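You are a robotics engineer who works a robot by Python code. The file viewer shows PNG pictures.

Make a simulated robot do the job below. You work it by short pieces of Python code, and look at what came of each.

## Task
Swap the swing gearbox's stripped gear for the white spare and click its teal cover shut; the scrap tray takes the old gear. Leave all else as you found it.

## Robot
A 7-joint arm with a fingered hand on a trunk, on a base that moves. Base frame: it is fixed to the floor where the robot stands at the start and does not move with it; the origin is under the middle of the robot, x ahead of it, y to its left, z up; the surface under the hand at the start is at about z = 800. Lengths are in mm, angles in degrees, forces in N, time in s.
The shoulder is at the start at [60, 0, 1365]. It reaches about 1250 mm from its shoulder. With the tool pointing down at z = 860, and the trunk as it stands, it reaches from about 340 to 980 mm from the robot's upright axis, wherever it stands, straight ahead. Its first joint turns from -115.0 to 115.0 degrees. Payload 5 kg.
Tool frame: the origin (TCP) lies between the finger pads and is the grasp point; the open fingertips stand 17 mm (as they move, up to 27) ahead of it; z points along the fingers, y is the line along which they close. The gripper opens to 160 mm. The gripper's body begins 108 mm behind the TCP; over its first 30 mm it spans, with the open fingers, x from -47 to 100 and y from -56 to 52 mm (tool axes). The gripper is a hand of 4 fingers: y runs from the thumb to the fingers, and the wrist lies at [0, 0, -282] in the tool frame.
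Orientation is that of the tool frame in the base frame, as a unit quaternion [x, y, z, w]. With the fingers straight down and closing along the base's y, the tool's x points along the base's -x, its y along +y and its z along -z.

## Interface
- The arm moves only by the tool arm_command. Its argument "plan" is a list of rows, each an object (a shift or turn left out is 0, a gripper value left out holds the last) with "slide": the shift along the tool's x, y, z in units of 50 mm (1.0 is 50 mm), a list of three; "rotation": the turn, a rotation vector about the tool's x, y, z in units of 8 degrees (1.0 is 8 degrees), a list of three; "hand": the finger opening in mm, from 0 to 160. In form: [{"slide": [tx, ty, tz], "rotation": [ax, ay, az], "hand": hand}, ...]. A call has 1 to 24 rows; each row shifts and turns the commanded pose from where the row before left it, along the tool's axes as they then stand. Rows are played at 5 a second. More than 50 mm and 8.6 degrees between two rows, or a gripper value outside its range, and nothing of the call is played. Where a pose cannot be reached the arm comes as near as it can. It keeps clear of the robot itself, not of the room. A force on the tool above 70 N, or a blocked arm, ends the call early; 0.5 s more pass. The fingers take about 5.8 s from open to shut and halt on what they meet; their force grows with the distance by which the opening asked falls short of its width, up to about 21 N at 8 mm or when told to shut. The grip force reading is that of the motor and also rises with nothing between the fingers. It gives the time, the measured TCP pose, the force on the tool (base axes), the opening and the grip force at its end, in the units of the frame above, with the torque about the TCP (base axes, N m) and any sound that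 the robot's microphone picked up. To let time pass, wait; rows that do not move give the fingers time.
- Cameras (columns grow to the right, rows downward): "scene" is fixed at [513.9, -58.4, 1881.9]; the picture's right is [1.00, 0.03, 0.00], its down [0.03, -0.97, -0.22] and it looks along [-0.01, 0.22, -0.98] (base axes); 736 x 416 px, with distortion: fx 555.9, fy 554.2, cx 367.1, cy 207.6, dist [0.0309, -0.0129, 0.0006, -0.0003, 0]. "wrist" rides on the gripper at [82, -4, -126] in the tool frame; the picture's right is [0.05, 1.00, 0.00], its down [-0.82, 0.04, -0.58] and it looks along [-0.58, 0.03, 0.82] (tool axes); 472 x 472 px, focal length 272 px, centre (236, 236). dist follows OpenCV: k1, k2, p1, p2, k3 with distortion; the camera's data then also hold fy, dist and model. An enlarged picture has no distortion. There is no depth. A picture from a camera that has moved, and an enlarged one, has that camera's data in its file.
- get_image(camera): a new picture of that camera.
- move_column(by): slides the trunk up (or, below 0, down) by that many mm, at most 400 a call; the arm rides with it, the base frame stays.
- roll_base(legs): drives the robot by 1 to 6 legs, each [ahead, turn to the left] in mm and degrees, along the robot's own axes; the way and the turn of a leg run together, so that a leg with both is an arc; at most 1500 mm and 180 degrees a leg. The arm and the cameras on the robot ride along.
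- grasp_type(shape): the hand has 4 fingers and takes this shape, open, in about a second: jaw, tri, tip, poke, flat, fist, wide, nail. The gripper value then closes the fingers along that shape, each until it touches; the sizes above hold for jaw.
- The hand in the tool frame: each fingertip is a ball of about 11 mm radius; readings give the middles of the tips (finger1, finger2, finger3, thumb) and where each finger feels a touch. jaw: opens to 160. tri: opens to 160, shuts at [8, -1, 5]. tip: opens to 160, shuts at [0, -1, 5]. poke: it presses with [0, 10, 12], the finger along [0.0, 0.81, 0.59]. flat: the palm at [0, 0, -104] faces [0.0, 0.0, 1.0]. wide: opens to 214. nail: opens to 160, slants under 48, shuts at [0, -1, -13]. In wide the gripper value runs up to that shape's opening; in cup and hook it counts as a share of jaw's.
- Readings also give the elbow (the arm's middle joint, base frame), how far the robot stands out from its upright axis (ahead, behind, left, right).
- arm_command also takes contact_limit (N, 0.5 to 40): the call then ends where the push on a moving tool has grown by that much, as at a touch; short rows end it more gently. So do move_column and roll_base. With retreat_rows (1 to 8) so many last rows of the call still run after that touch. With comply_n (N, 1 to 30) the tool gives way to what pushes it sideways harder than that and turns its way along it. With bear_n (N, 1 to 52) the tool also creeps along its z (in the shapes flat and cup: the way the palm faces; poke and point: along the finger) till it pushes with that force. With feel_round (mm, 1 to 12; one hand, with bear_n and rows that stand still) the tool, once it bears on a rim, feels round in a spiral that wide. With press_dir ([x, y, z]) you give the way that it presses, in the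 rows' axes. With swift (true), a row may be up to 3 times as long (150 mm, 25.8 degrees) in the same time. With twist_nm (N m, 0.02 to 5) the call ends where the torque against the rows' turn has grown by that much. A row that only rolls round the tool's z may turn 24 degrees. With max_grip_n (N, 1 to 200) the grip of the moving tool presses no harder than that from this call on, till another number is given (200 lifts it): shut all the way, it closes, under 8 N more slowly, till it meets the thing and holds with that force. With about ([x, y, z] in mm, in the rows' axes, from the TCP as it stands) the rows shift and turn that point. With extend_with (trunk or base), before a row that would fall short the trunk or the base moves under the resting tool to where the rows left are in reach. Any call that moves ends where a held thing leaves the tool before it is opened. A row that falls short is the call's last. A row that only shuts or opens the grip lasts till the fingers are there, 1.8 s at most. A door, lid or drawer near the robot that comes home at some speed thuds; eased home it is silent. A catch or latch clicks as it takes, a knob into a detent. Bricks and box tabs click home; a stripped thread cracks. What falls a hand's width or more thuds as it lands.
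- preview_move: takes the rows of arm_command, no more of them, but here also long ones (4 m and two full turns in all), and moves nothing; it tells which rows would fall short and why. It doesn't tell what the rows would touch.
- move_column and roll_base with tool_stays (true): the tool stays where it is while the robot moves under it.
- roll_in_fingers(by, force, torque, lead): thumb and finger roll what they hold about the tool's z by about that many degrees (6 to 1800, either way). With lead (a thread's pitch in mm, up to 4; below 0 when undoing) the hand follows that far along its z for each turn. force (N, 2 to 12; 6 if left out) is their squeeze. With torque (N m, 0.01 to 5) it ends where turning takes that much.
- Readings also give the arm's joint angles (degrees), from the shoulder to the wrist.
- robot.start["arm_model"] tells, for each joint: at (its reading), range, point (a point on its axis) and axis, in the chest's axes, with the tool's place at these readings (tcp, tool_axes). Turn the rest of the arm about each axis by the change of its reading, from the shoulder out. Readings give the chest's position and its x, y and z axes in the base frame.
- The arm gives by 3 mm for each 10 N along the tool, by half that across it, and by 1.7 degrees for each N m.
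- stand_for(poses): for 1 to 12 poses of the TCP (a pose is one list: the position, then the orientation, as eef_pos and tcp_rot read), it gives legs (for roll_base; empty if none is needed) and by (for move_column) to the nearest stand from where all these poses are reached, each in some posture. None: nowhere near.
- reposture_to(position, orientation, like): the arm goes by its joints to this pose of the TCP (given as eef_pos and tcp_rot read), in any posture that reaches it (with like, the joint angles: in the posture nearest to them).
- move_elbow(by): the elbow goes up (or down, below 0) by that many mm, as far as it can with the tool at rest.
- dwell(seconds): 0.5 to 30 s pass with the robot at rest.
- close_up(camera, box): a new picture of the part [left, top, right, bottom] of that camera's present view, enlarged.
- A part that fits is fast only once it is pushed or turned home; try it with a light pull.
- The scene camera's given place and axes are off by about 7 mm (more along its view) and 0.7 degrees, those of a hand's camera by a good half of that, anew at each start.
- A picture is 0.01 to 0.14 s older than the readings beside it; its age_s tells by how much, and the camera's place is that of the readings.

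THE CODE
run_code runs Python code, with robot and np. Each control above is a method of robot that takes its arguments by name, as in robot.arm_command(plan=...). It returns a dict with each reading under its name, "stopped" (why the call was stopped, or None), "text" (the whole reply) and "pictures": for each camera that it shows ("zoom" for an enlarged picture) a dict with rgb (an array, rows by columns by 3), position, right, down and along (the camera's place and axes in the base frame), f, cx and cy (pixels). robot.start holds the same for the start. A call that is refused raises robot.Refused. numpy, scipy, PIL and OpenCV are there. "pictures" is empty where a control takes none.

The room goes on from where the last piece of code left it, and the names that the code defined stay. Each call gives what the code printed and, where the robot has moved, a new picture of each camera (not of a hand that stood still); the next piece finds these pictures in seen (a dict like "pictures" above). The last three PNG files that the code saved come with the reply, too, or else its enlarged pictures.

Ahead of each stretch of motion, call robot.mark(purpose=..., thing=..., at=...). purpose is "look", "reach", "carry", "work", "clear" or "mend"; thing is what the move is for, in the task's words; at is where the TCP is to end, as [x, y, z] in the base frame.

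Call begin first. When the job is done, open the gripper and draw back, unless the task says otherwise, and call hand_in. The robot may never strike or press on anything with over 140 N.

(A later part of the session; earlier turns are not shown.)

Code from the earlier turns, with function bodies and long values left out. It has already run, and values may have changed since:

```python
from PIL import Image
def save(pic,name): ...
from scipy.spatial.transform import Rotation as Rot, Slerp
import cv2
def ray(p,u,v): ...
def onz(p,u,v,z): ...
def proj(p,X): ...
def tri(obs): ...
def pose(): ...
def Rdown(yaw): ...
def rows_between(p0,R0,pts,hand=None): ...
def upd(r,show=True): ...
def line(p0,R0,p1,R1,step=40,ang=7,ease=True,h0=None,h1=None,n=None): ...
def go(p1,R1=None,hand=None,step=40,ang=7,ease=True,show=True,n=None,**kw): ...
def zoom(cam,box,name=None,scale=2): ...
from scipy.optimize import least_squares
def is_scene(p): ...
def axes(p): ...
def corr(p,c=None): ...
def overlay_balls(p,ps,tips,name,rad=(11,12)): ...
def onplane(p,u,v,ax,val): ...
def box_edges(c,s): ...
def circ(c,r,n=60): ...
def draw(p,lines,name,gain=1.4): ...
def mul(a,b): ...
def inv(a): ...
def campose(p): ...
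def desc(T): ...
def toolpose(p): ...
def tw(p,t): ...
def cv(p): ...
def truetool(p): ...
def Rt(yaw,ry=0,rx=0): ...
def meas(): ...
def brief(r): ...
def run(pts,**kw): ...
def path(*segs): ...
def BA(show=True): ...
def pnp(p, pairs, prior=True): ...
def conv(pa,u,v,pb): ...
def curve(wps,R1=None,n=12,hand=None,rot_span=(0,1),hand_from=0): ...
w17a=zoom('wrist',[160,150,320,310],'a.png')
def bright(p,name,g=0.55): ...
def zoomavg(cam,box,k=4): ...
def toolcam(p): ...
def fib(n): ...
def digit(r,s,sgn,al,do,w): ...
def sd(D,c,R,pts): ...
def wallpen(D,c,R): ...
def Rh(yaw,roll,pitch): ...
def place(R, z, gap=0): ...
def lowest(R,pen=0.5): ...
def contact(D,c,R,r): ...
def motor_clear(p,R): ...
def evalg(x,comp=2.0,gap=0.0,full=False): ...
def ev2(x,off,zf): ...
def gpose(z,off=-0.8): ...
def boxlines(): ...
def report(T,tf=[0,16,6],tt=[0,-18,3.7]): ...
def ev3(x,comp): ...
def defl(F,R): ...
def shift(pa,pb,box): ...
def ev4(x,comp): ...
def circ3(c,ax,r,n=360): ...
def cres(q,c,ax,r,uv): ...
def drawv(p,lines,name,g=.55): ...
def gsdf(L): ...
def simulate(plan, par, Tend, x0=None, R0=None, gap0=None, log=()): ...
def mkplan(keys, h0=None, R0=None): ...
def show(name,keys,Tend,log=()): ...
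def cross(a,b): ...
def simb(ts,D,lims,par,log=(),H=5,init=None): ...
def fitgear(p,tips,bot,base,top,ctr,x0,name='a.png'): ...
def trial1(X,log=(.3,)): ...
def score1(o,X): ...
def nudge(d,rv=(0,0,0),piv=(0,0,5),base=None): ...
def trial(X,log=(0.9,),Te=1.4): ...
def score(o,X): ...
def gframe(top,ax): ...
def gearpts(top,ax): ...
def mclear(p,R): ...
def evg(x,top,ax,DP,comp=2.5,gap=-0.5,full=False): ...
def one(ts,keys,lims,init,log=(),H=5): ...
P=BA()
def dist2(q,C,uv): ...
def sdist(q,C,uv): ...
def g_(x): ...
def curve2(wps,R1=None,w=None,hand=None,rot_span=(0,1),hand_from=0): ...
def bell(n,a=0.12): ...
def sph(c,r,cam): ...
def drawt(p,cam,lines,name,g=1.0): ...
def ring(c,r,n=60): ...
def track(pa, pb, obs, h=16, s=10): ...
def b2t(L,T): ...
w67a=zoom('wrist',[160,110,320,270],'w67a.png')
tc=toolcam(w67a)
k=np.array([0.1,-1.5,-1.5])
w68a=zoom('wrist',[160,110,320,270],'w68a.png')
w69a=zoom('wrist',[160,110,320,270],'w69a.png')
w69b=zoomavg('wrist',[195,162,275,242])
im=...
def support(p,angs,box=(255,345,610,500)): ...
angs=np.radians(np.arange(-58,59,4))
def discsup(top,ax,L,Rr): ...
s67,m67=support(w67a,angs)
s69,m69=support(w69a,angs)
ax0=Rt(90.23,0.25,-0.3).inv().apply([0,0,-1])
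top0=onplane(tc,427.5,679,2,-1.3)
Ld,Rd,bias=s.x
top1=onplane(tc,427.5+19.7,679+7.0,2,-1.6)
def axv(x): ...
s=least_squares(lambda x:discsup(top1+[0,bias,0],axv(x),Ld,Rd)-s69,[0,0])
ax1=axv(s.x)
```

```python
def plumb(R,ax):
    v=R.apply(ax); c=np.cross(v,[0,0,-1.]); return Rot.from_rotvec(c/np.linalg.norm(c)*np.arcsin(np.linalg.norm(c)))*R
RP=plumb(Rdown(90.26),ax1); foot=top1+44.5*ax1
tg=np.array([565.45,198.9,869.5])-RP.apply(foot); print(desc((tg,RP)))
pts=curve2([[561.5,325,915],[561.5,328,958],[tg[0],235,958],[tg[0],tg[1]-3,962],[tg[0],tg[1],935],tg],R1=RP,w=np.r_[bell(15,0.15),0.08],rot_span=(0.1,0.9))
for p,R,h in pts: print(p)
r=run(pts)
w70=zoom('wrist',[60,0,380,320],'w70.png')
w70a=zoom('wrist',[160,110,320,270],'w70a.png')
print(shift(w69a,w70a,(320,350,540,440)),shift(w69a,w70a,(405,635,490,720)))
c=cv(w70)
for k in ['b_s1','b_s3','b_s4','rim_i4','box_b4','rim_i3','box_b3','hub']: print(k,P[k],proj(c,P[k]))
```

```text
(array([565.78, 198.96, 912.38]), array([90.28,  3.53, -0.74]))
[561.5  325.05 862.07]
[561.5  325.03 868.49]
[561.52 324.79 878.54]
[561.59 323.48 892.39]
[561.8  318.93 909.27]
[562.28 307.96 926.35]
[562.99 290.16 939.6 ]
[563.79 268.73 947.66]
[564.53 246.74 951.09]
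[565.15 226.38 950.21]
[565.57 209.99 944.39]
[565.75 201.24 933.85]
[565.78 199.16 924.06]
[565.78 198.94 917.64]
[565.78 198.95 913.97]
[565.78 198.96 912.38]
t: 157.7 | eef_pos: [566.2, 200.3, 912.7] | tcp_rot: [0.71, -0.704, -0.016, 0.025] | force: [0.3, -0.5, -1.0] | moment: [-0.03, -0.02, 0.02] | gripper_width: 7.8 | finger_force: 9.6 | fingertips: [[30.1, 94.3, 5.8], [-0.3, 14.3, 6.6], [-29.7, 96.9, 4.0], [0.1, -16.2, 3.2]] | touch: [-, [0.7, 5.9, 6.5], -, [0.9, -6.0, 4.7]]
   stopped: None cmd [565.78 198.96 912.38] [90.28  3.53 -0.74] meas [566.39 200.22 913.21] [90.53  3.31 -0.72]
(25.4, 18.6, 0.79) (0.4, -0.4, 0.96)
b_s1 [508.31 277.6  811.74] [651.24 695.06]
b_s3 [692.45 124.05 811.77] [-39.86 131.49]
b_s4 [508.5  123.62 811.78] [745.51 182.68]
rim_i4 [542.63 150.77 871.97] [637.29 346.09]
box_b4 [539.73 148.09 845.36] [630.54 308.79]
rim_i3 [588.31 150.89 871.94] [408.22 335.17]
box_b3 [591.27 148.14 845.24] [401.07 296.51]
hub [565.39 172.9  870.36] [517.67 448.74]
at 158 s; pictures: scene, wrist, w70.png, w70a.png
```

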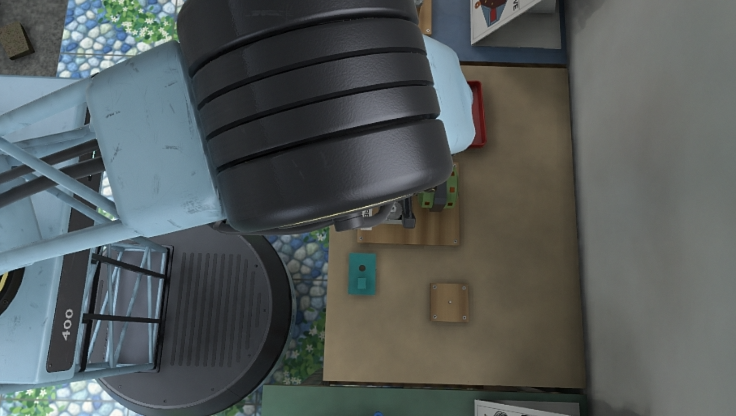

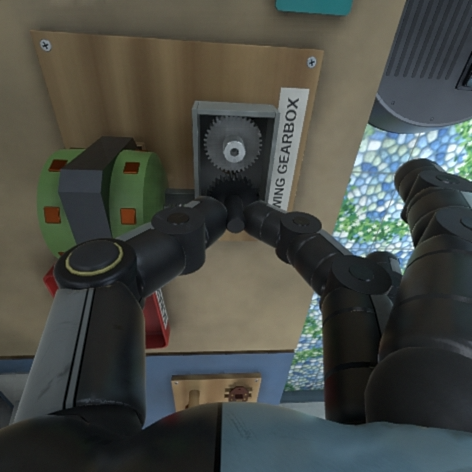

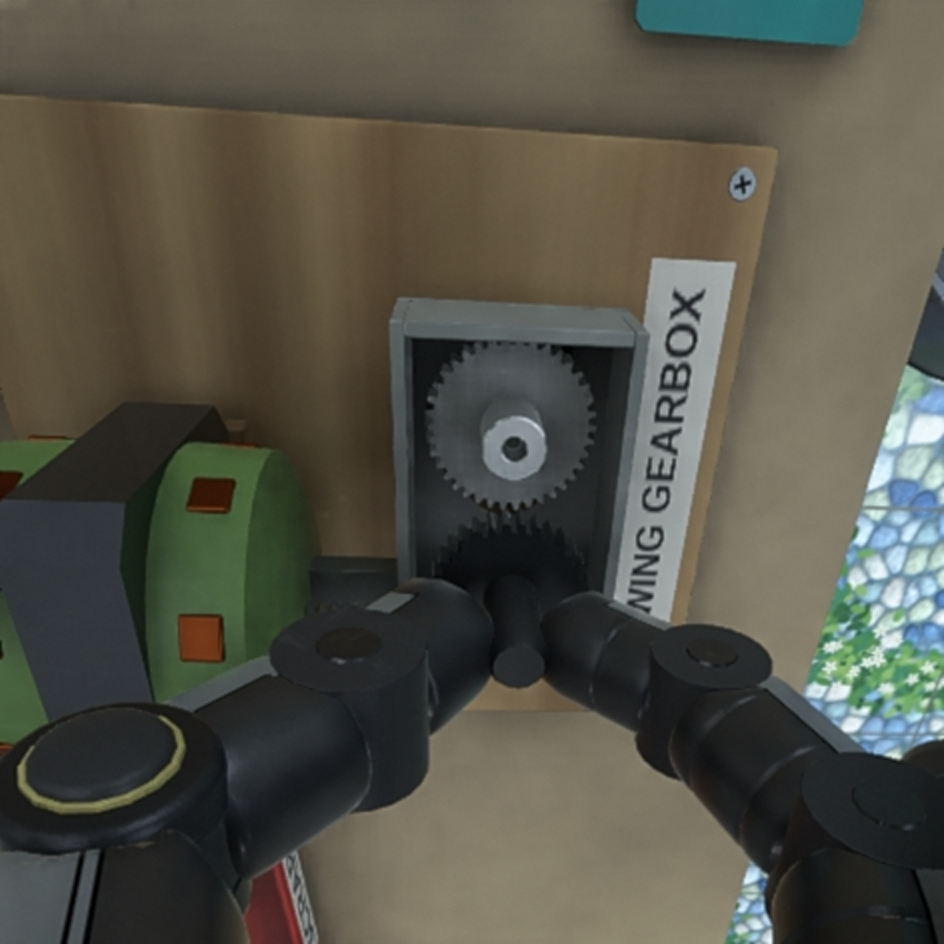

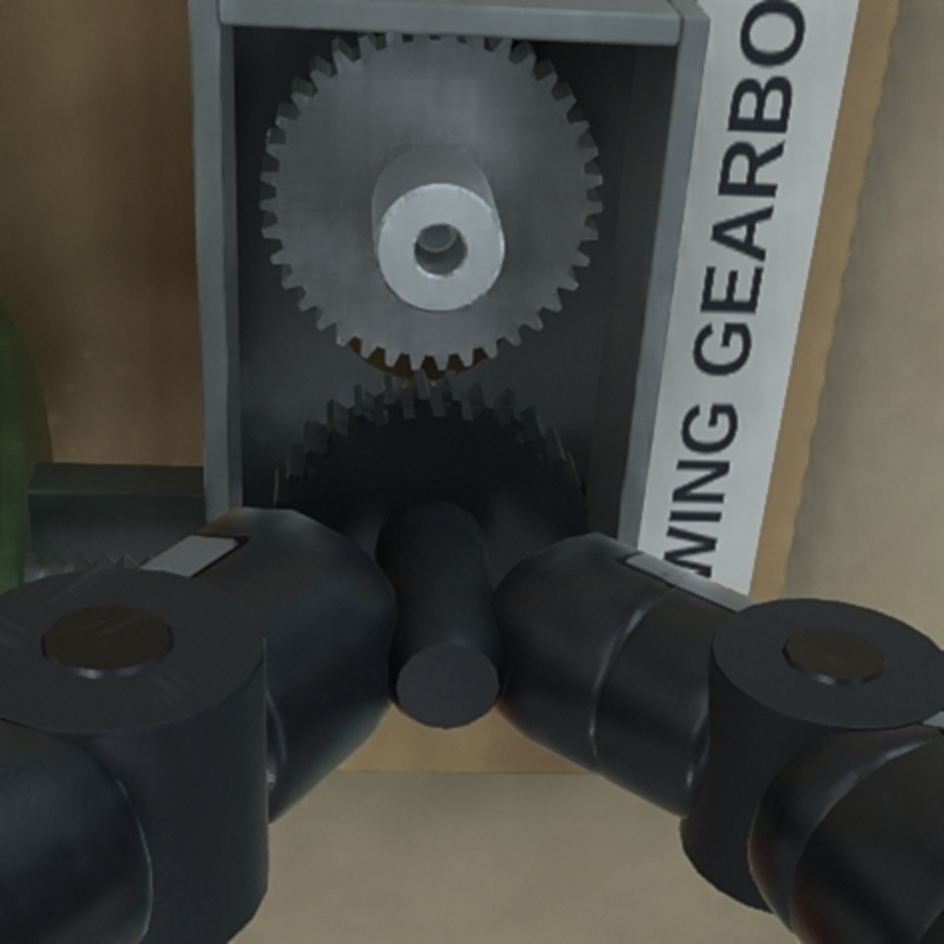

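```python
ob70=[(P['b_s4'],742.5,184.3),(P['rim_i4'],*conv(w70a,679,45.5,w70)),(P['rim_i3'],*conv(w70a,221,25,w70)),(P['hub'],*conv(w70a,440.5,248,w70)),(P['box_b3'],398,297),(P['box_b4'],628,309.5)]
pnp(w70,ob70); T=truetool(w70); print(desc(T))
print('foot',T[0]+T[1].apply(foot),'top',T[0]+T[1].apply(top1))
```

```text
pnp [ 0.46 -0.06 -0.21  0.01  0.03  0.01] [ 0.3  -0.57 -0.18 -0.21  0.02 -0.86 -0.2   0.99  0.62  0.44 -0.15  0.21]
(array([566.05, 199.91, 913.87]), array([90.56,  3.33, -0.7 ]))
foot [565.87 199.89 871.  ] top [565.71 199.85 915.5 ]
at 158 s; pictures: none, as the robot has not moved
```

```python
r=run(path(dict(d=[-0.4,-0.9,-2.2],n=2),dict(d=[0,0,-2],n=2)),contact_limit=2)
w71=zoom('wrist',[60,0,380,320],'w71.png')
w71a=zoom('wrist',[160,110,320,270],'w71a.png')
print(shift(w70a,w71a,(290,385,570,480)),shift(w70a,w71a,(405,635,490,720)))
pnp(w71,track(w70,w71,ob70)); T=truetool(w71); print(desc(T))
print('foot',T[0]+T[1].apply(foot),'top',T[0]+T[1].apply(top1))
```

```text
t: 158.7 | eef_pos: [566.3, 198.5, 909.8] | tcp_rot: [0.71, -0.704, -0.016, 0.025] | force: [-0.4, 0.7, -0.2] | moment: [0.02, -0.03, 0.0] | gripper_width: 7.8 | finger_force: 9.6 | fingertips: [[30.1, 94.3, 5.8], [-0.3, 14.3, 6.6], [-29.7, 96.9, 4.0], [0.1, -16.2, 3.2]] | touch: [-, [0.9, 6.3, 6.1], -, [1.0, -5.7, 4.8]]
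   stopped: None cmd [565.38 198.06 908.18] [90.28  3.53 -0.74] meas [565.69 198.27 910.12] [90.57  3.31 -0.71]
(0.1, 0.6, 0.97) (0.2, -0.2, 0.99)
   [508.5  123.62 811.78] [745.3  192.92] 0.97
   [542.63 150.77 871.97] [636.73 359.23] 0.99
   [588.31 150.89 871.94] [405.35 349.04] 0.99
   [565.39 172.9  870.36] [515.67 460.69] 0.97
   [591.27 148.14 845.24] [397.88 307.52] 0.98
   [539.73 148.09 845.36] [629.37 319.73] 0.95
pnp [-0.84  0.32 -0.19 -0.   -0.03 -0.01] [ 0.29 -0.62 -0.6   0.03 -0.43 -0.78 -0.18  1.01  0.28  0.21  0.15  0.41]
(array([566.  , 198.27, 910.74]), array([90.61,  3.27, -0.68]))
foot [565.86 198.28 867.86] top [565.66 198.21 912.36]
at 159 s; pictures: scene, wrist, w71.png, w71a.png
```

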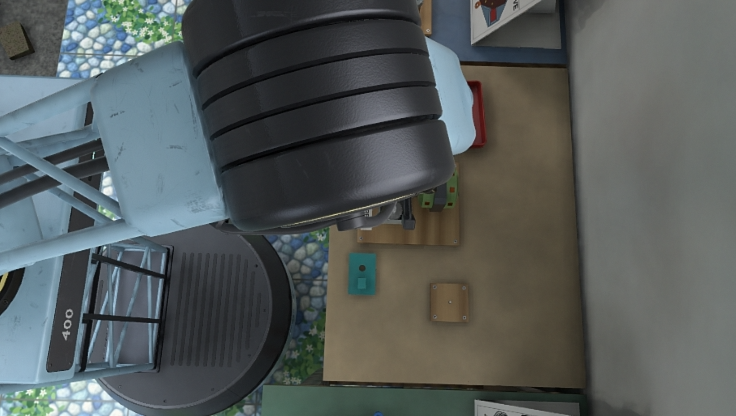

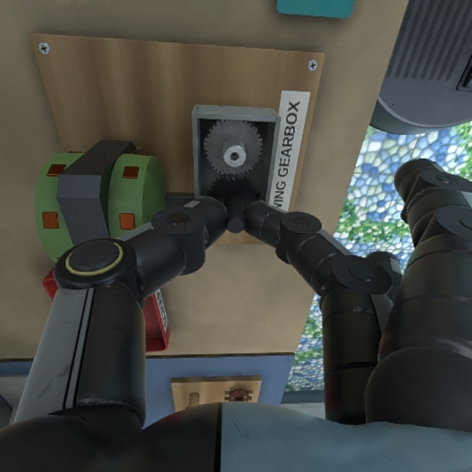

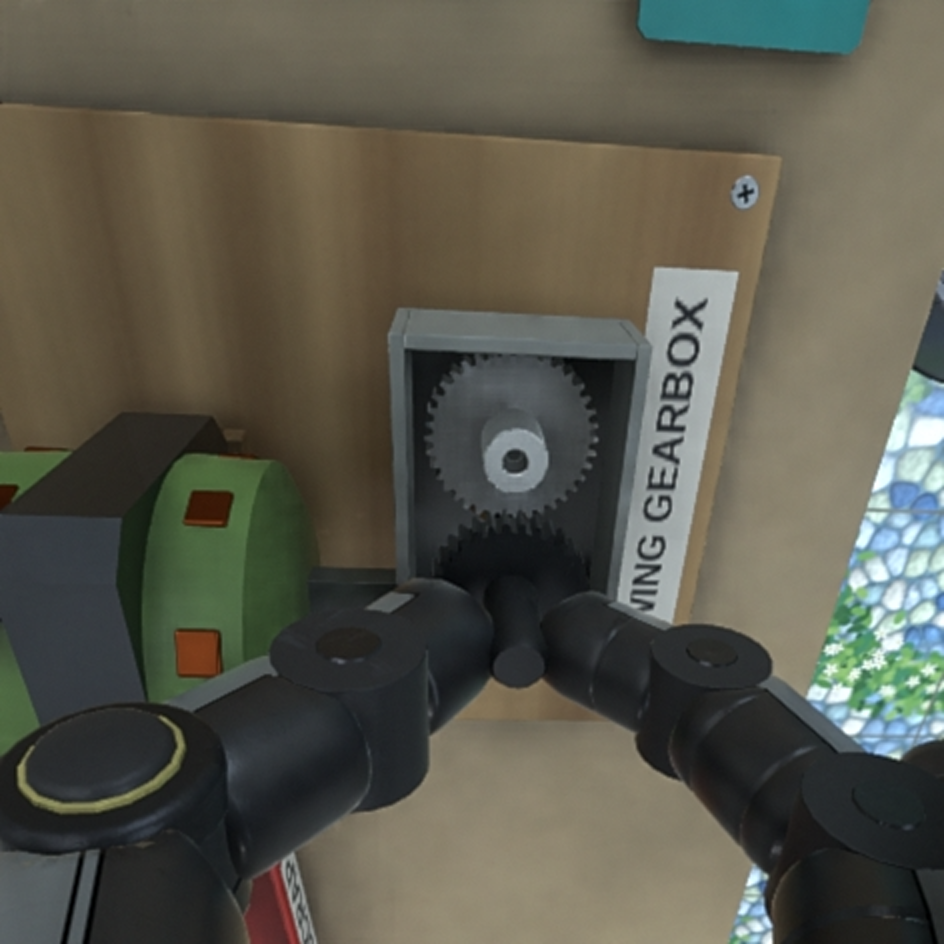

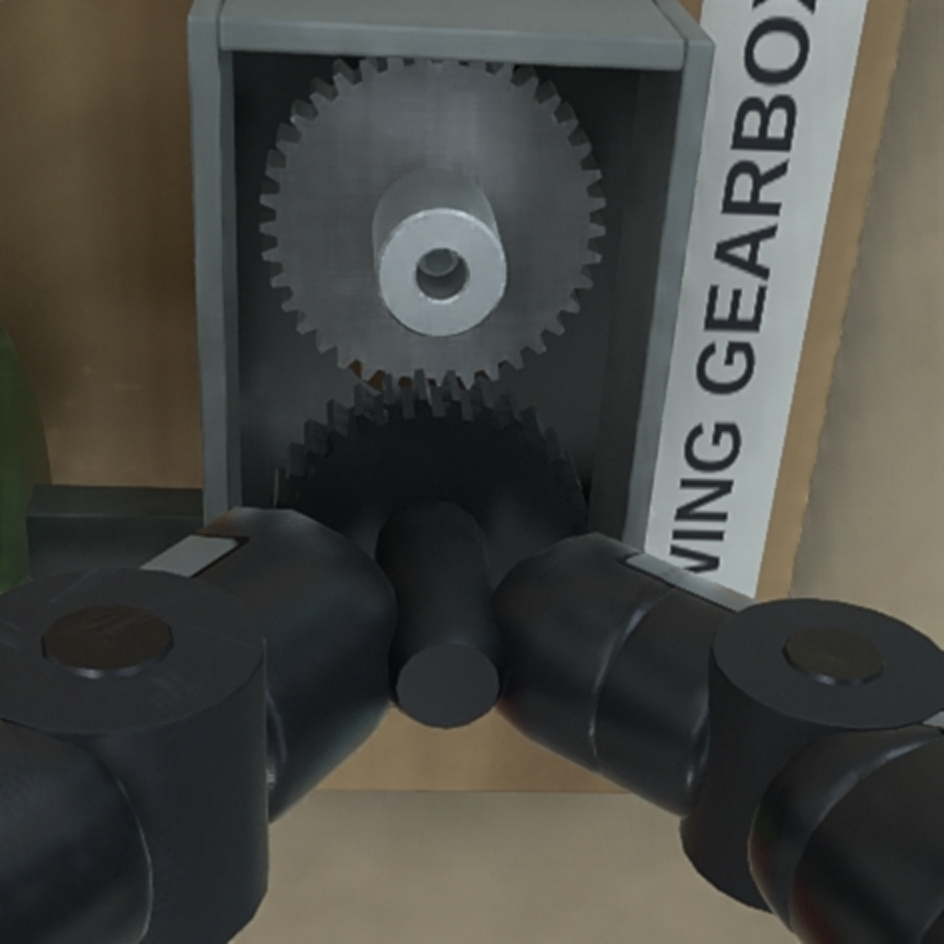

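```python
r=run(path(dict(d=[-0.35,0.6,-1.2],n=1),dict(d=[0,0,-8.5],n=8)),contact_limit=2)
w72=zoom('wrist',[60,0,380,320],'w72.png')
w72a=zoom('wrist',[160,110,320,270],'w72a.png')
print(shift(w70a,w72a,(290,400,570,490)),shift(w70a,w72a,(405,635,490,720)))
pnp(w72,track(w70,w72,ob70)); T=truetool(w72); print(desc(T))
print('foot',T[0]+T[1].apply(foot),'top',T[0]+T[1].apply(top1))
```

```text
t: 160.7 | eef_pos: [565.3, 200.1, 900.2] | tcp_rot: [0.71, -0.704, -0.016, 0.025] | force: [0.4, 0.0, -0.6] | moment: [0.04, 0.0, 0.0] | gripper_width: 8.0 | finger_force: 10.0 | fingertips: [[30.1, 94.3, 5.8], [-0.3, 14.3, 6.6], [-29.9, 94.3, 4.5], [0.1, -16.2, 3.2]] | touch: [-, [0.9, 5.6, 4.7], -, [1.2, -5.7, 5.1]]
   stopped: None cmd [565.03 198.66 898.48] [90.28  3.53 -0.74] meas [565.03 199.38 899.89] [90.49  3.34 -0.74]
(-0.4, 1.1, 0.93) (-3.6, -3.8, 0.72)
   [508.5  123.62 811.78] [755.33 189.07] 0.97
   [542.63 150.77 871.97] [641.98 365.75] 0.99
   [588.31 150.89 871.94] [396.01 354.85] 0.99
   [565.39 172.9  870.36] [514.25 472.71] 0.97
   [591.27 148.14 845.24] [387.9  310.08] 0.96
   [539.73 148.09 845.36] [632.76 322.36] 0.95
pnp [-0.34  0.75  0.16 -0.03  0.   -0.01] [-0.42 -0.9  -0.43 -0.53 -0.71 -0.51 -0.66  0.92  1.18  0.76  0.94  0.83]
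(array([565.06, 199.46, 899.9 ]), array([90.48,  3.36, -0.69]))
foot [564.86 199.45 857.02] top [564.72 199.4  901.52]
at 161 s; pictures: scene, wrist, w72.png, w72a.png
```

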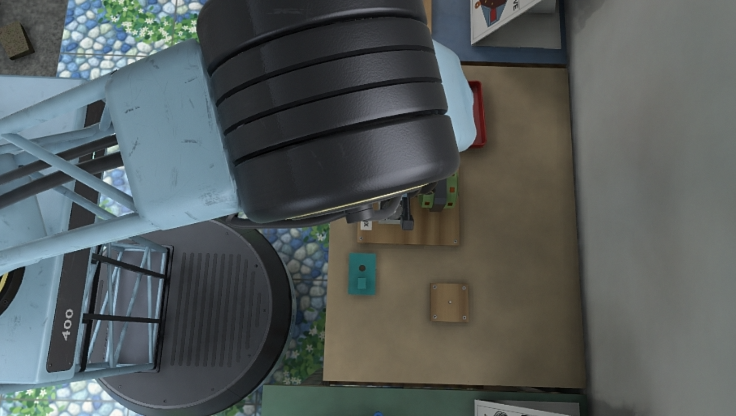

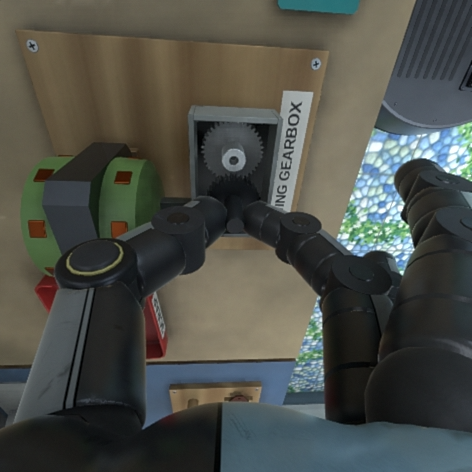

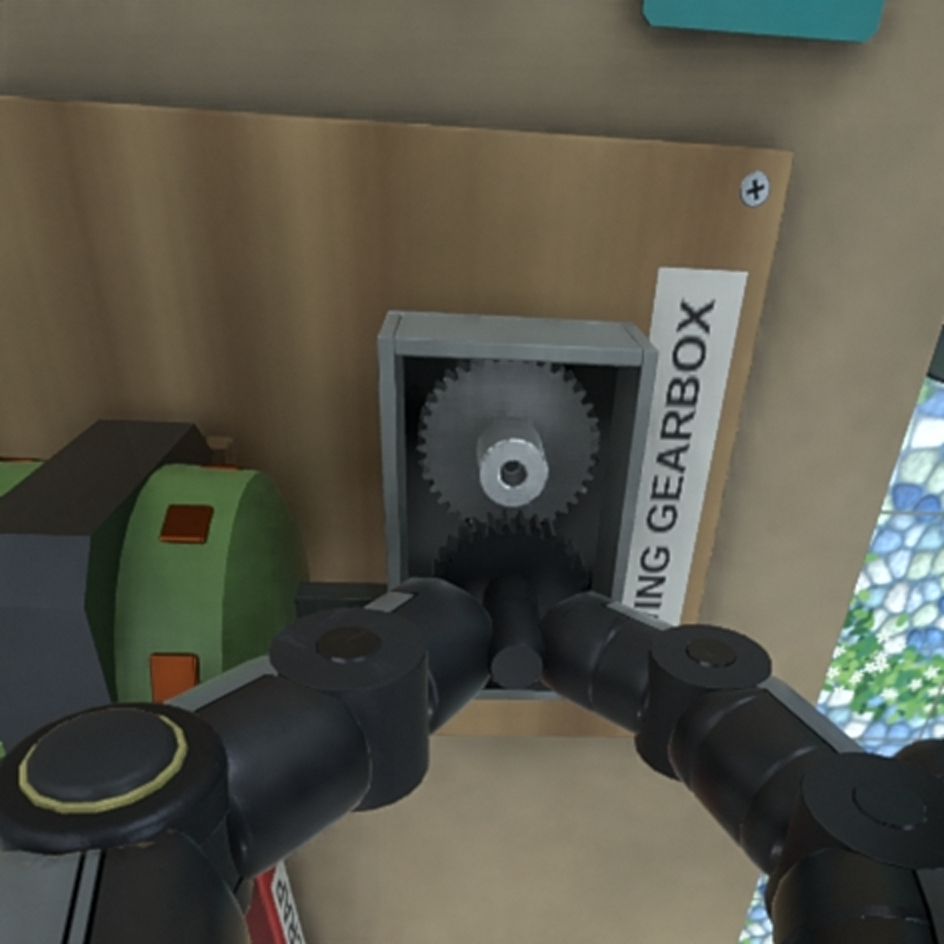

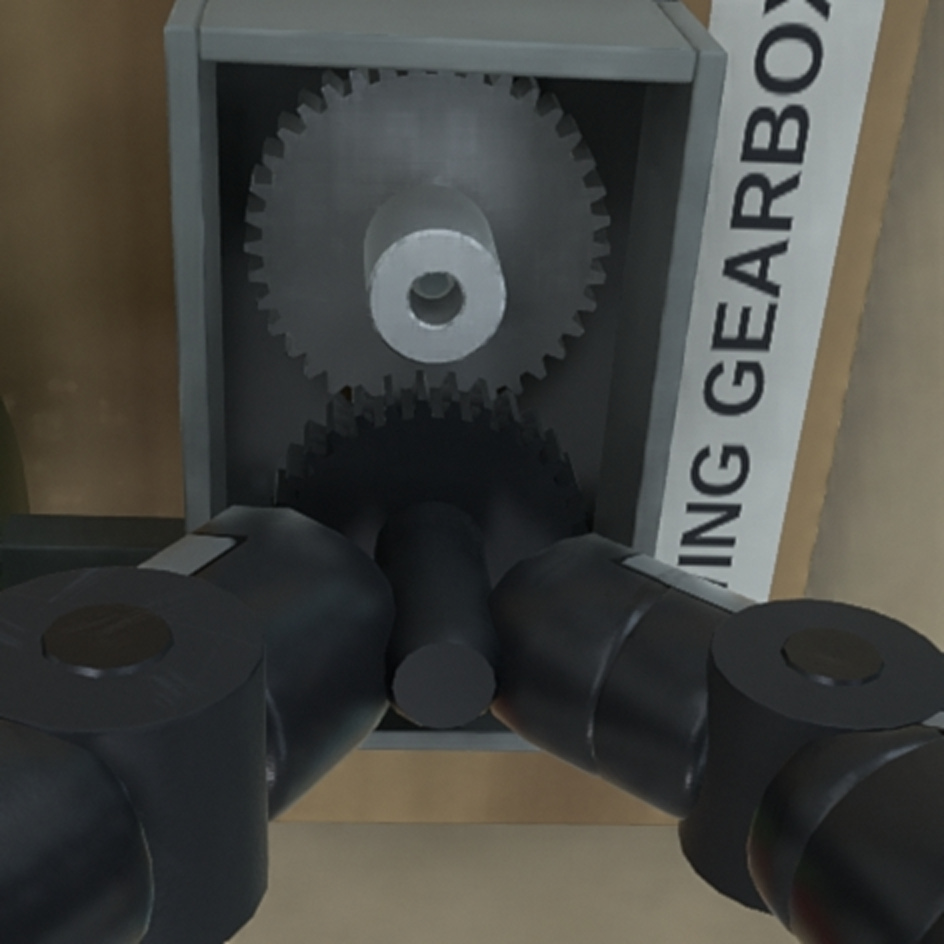

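```python
r=run(path(dict(d=[0.3,-0.3,-1.0],n=1),dict(d=[0,0,-9],n=9)),contact_limit=2.5)
w73=zoom('wrist',[60,0,380,320],'w73.png')
w73a=zoom('wrist',[160,110,320,270],'w73a.png')
print(shift(w72a,w73a,(290,400,570,490)),shift(w72a,w73a,(405,635,490,720)))
pnp(w73,track(w70,w73,ob70)); T=truetool(w73); print(desc(T))
print('foot',T[0]+T[1].apply(foot),'top',T[0]+T[1].apply(top1))
```

```text
t: 163.1 | eef_pos: [567.4, 201.0, 890.5] | tcp_rot: [0.71, -0.704, -0.016, 0.025] | force: [-0.4, 1.3, 1.8] | moment: [0.03, -0.03, 0.01] | gripper_width: 7.8 | finger_force: 10.2 | fingertips: [[30.1, 94.3, 5.8], [-0.3, 14.3, 6.6], [-29.9, 94.7, 4.6], [0.1, -16.2, 3.2]] | touch: [-, [0.9, 6.2, 5.0], -, [1.1, -5.9, 4.3]]
   stopped: None cmd [565.33 198.36 888.48] [90.28  3.53 -0.74] meas [567.39 199.62 890.15] [90.54  3.25 -0.72]
(4.4, 4.6, 0.67) (-3.1, 0.4, 0.87)
   [508.5  123.62 811.78] [772.23 194.88] 0.97
   [542.63 150.77 871.97] [657.23 381.4 ] 0.99
   [588.31 150.89 871.94] [399.3  370.14] 0.99
   [565.39 172.9  870.36] [522.46 491.97] 0.96
   [591.27 148.14 845.24] [390.98 323.56] 0.96
   [539.73 148.09 845.36] [644.53 332.68] 0.88
pnp [ 1.13  1.05 -0.37 -0.03  0.06  0.07] [-0.12 -0.86 -0.45 -0.24 -0.81 -0.45 -0.78  1.04  0.83 -1.32  2.37  2.59]
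(array([566.1 , 198.88, 890.81]), array([90.56,  3.27, -0.67]))
foot [565.96 198.89 847.94] top [565.76 198.82 892.44]
at 163 s; pictures: scene, wrist, w73.png, w73a.png
```

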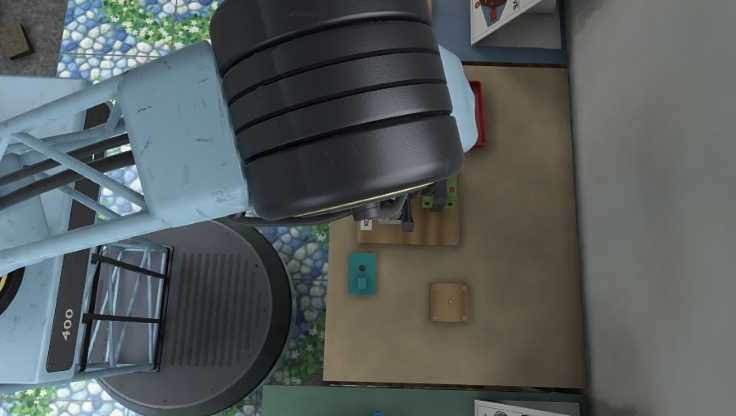

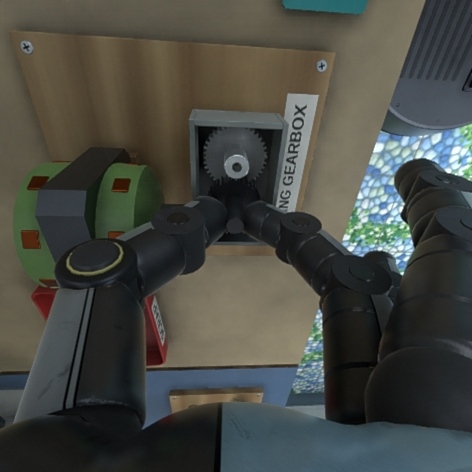

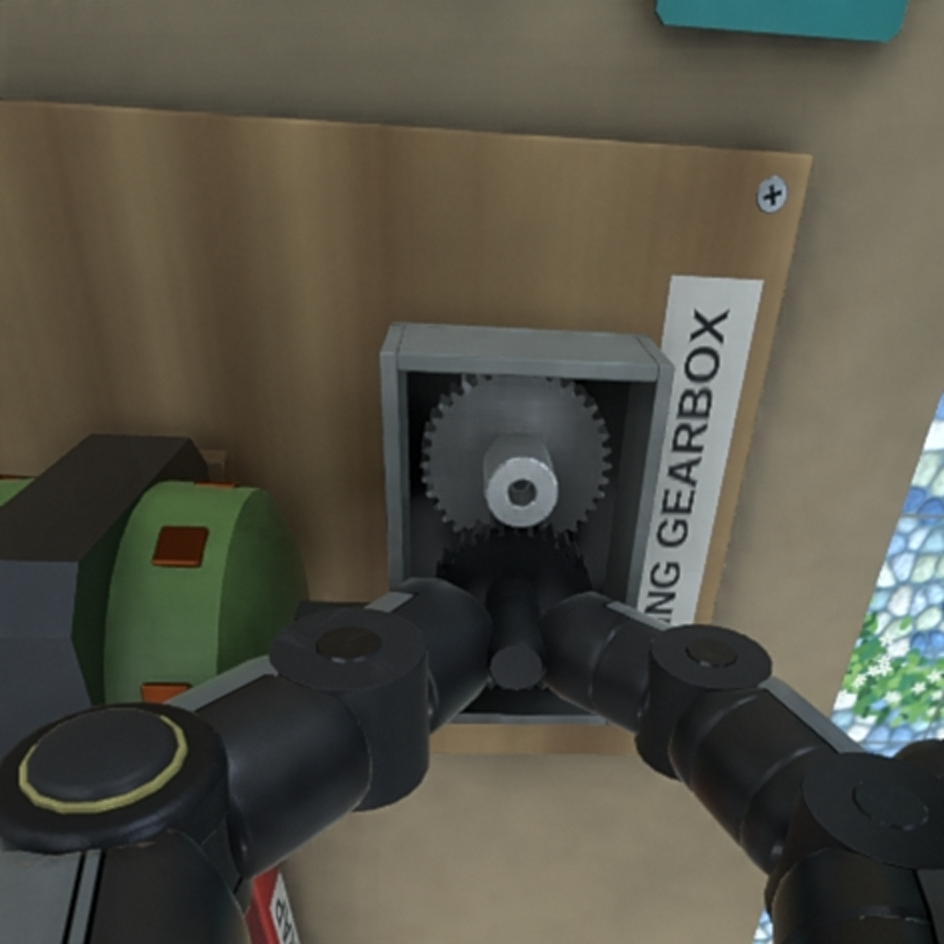

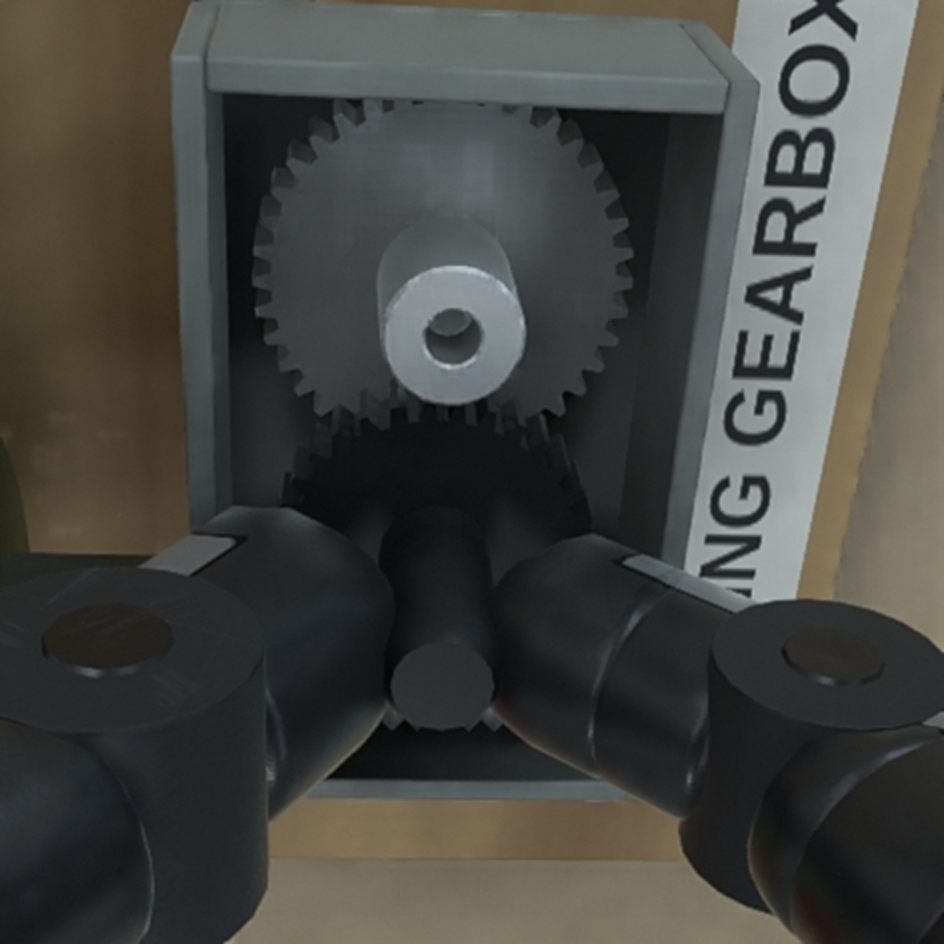

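```python
robot.mark(purpose='clear',thing='dark knob gear',at=[565.3,198.8,891])
r=run(path(dict(d=[-0.5,0,0.3],n=1,hand=17),dict(n=1,hand=17)))
w74=zoom('wrist',[60,0,380,320])
w74a=zoom('wrist',[160,110,320,270])
pnp(w74,track(w70,w74,ob70[:5])); T=truetool(w74); print(desc(T))
tc=toolcam(w74a); Kt=np.array([565.47,198.95,893.2])
drawt(w74a,tc,[b2t(L,T) for L in [ring(Kt,4.8),ring(Kt-[0,0,28.5],17.3),ring(P['hub'],7)]],'d.png',2)
im=np.vstack([np.hstack([cv2.resize(np.clip(globals()[k]['rgb']*1.3,0,255).astype(np.uint8),(600,600)) for k in ks]) for ks in (['w11a','w12a','w13a'],['w14a','w16a','w17a'])])
Image.fromarray(im).save('e.png')
```

```text
t: 164.8 | eef_pos: [564.9, 198.4, 891.2] | tcp_rot: [0.71, -0.704, -0.016, 0.025] | force: [-1.6, -0.2, 0.3] | moment: [0.02, 0.03, 0.03] | gripper_width: 17.4 | finger_force: 0.1 | fingertips: [[29.4, 100.8, 1.2], [0.0, 17.7, 5.8], [-29.8, 100.3, 1.0], [0.2, -20.9, 3.1]] | touch: [-, -, -, [-7.6, -24.1, 17.2]]
   stopped: None cmd [564.83 198.36 888.78] [90.28  3.53 -0.74] meas [564.99 198.45 890.85] [90.54  3.35 -0.77]
   [508.5  123.62 811.78] [766.32 199.29] 0.99
   [542.63 150.77 871.97] [650.66 386.31] 0.99
   [588.31 150.89 871.94] [393.8  375.65] 0.99
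   [565.39 172.9  870.36] [516.51 496.02] 0.96
   [591.27 148.14 845.24] [385.65 326.28] 0.97
pnp [-0.06 -0.24 -0.35  0.01  0.01 -0.  ] [-0.09 -0.36  0.07 -0.45 -0.86 -1.09 -0.12  1.21  1.07  0.65]
(array([565.15, 198.09, 890.63]), array([90.58,  3.38, -0.8 ]))
at 165 s; pictures: scene, wrist, d.png, e.png
```

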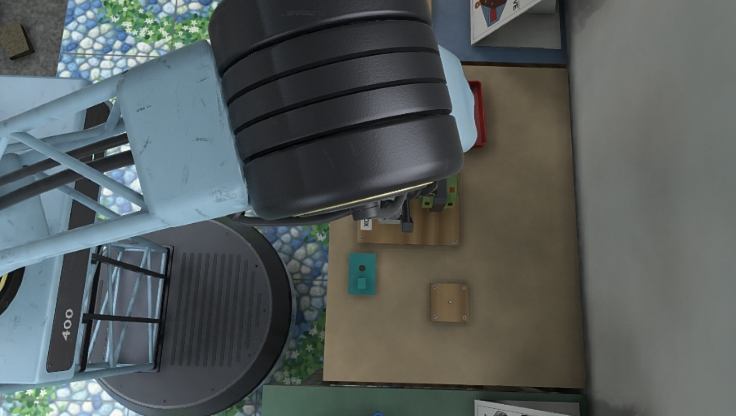

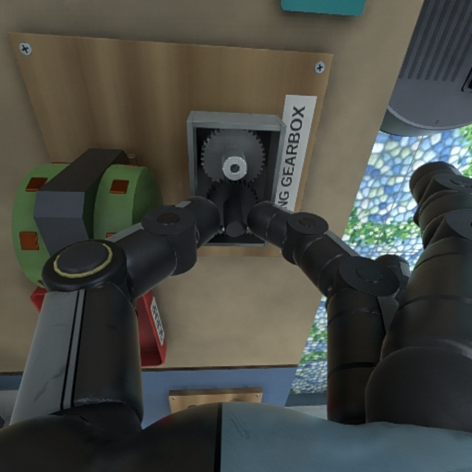

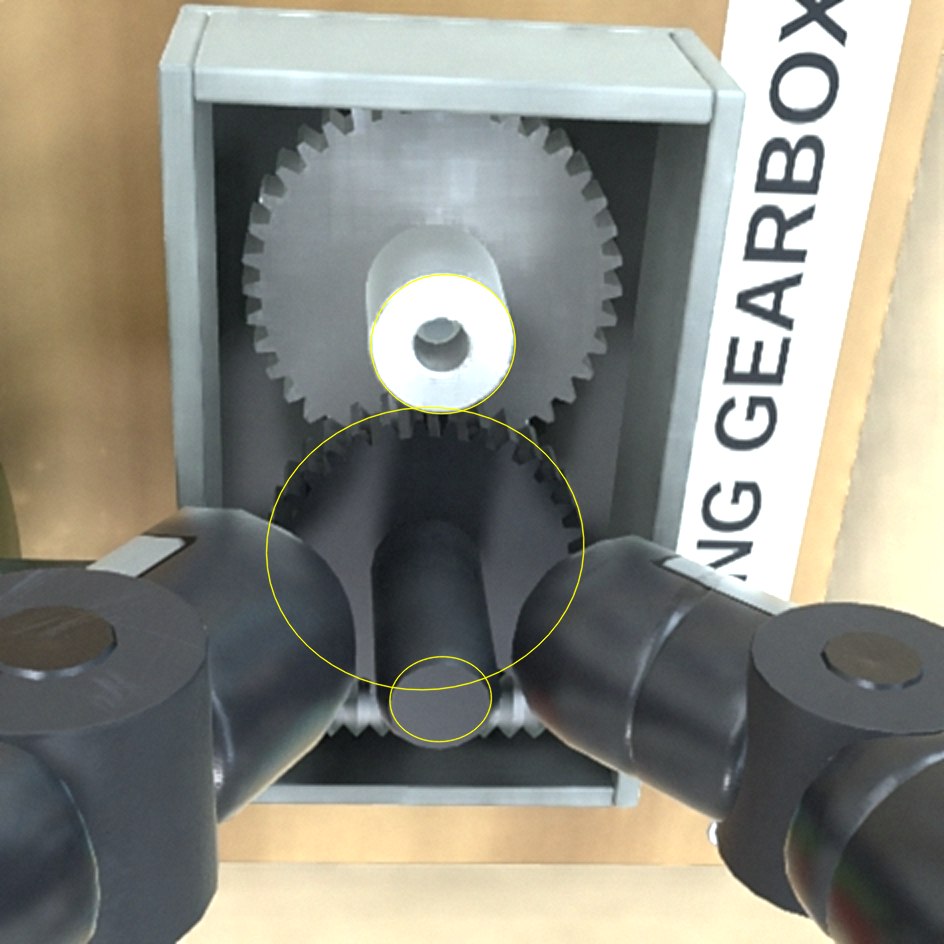

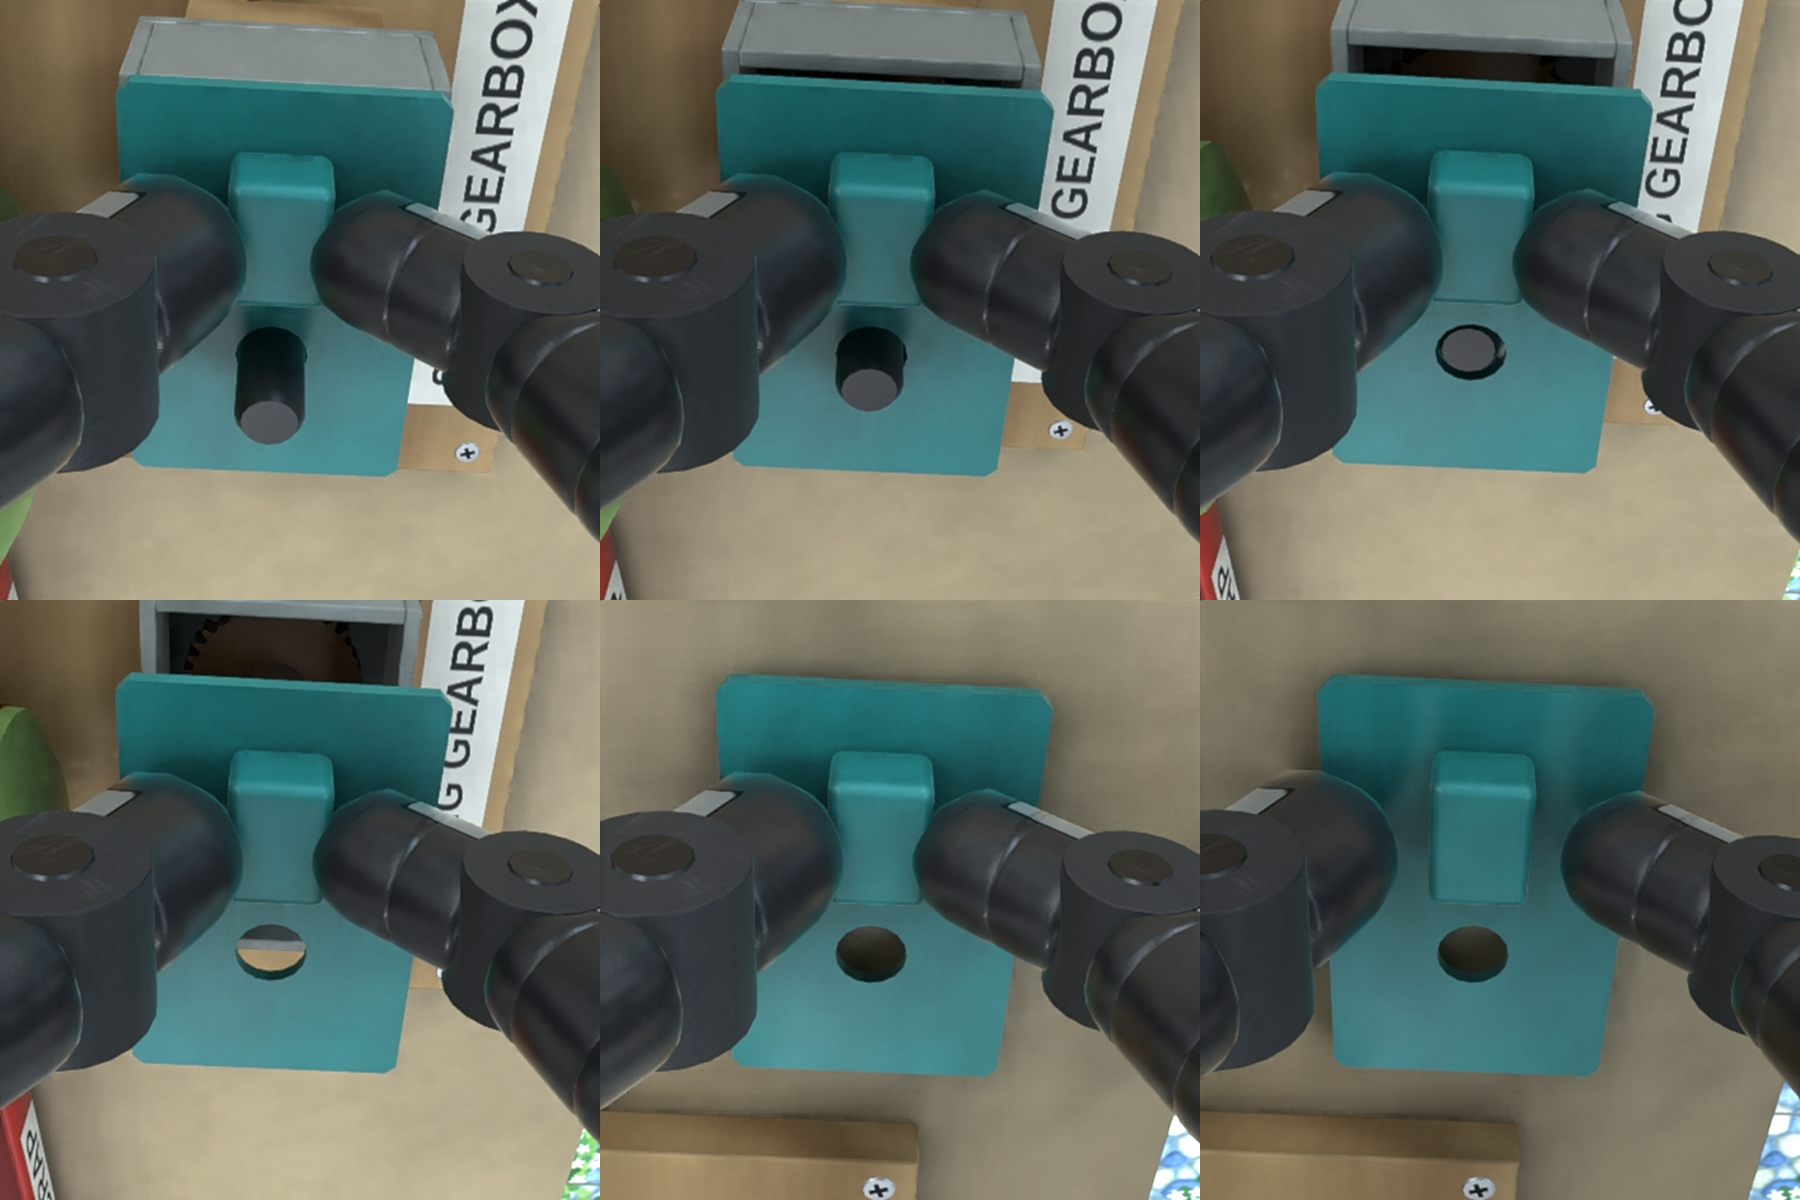

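```python
robot.mark(purpose='reach',thing='teal cover',at=[512.6,38.2,825.1])
RC=Rt(90.27,-0.1,-0.1)
pts=curve2([[564.6,198.4,935],[564.5,196,950],[530,90,935],[512.6,38.2,915],[512.6,38.2,875],[512.6,38.2,834]],R1=RC,w=np.r_[bell(14,0.2),0.1],rot_span=(0.03,0.5),hand=27,hand_from=0.1)
for p,R,h in pts: print(p,h)
r=run(pts)
w75a=zoom('wrist',[160,150,320,310],'w75a.png')
save(w17a,'ref17.png')
s75=zoom('scene',[360,165,440,245],'s75.png')
```

```text
[564.8  198.33 894.45] None
[564.62 197.85 903.74] None
[563.48 194.28 917.19] 27
[559.15 180.67 929.08] 27
[552.13 158.84 933.08] 27
[543.93 133.54 931.39] 27
[535.32 107.14 925.37] 27
[527.05  81.91 915.28] 27
[520.04  60.63 900.91] 27
[515.36  46.5  883.02] 27
[513.3   40.29 865.28] 27
[512.72  38.56 851.37] 27
[512.61  38.24 842.06] 27
[512.6   38.2  836.39] 27
[512.6  38.2 834. ] 27
t: 168.1 | eef_pos: [513.1, 39.6, 835.9] | tcp_rot: [0.71, -0.704, 0.002, 0.001] | force: [-0.8, -1.2, 0.0] | moment: [0.02, 0.01, -0.01] | gripper_width: 26.8 | finger_force: 0.1 | fingertips: [[30.3, 125.4, -14.9], [-0.3, 24.3, 6.0], [-29.9, 125.4, -15.4], [-0.3, -27.8, 3.9]]
   stopped: None cmd [512.6  38.2 834. ] [90.27 -0.1  -0.1 ] meas [513.54  40.08 835.92] [90.49 -0.1  -0.21]
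at 168 s; pictures: scene, wrist, w75a.png, ref17.png, s75.png
```

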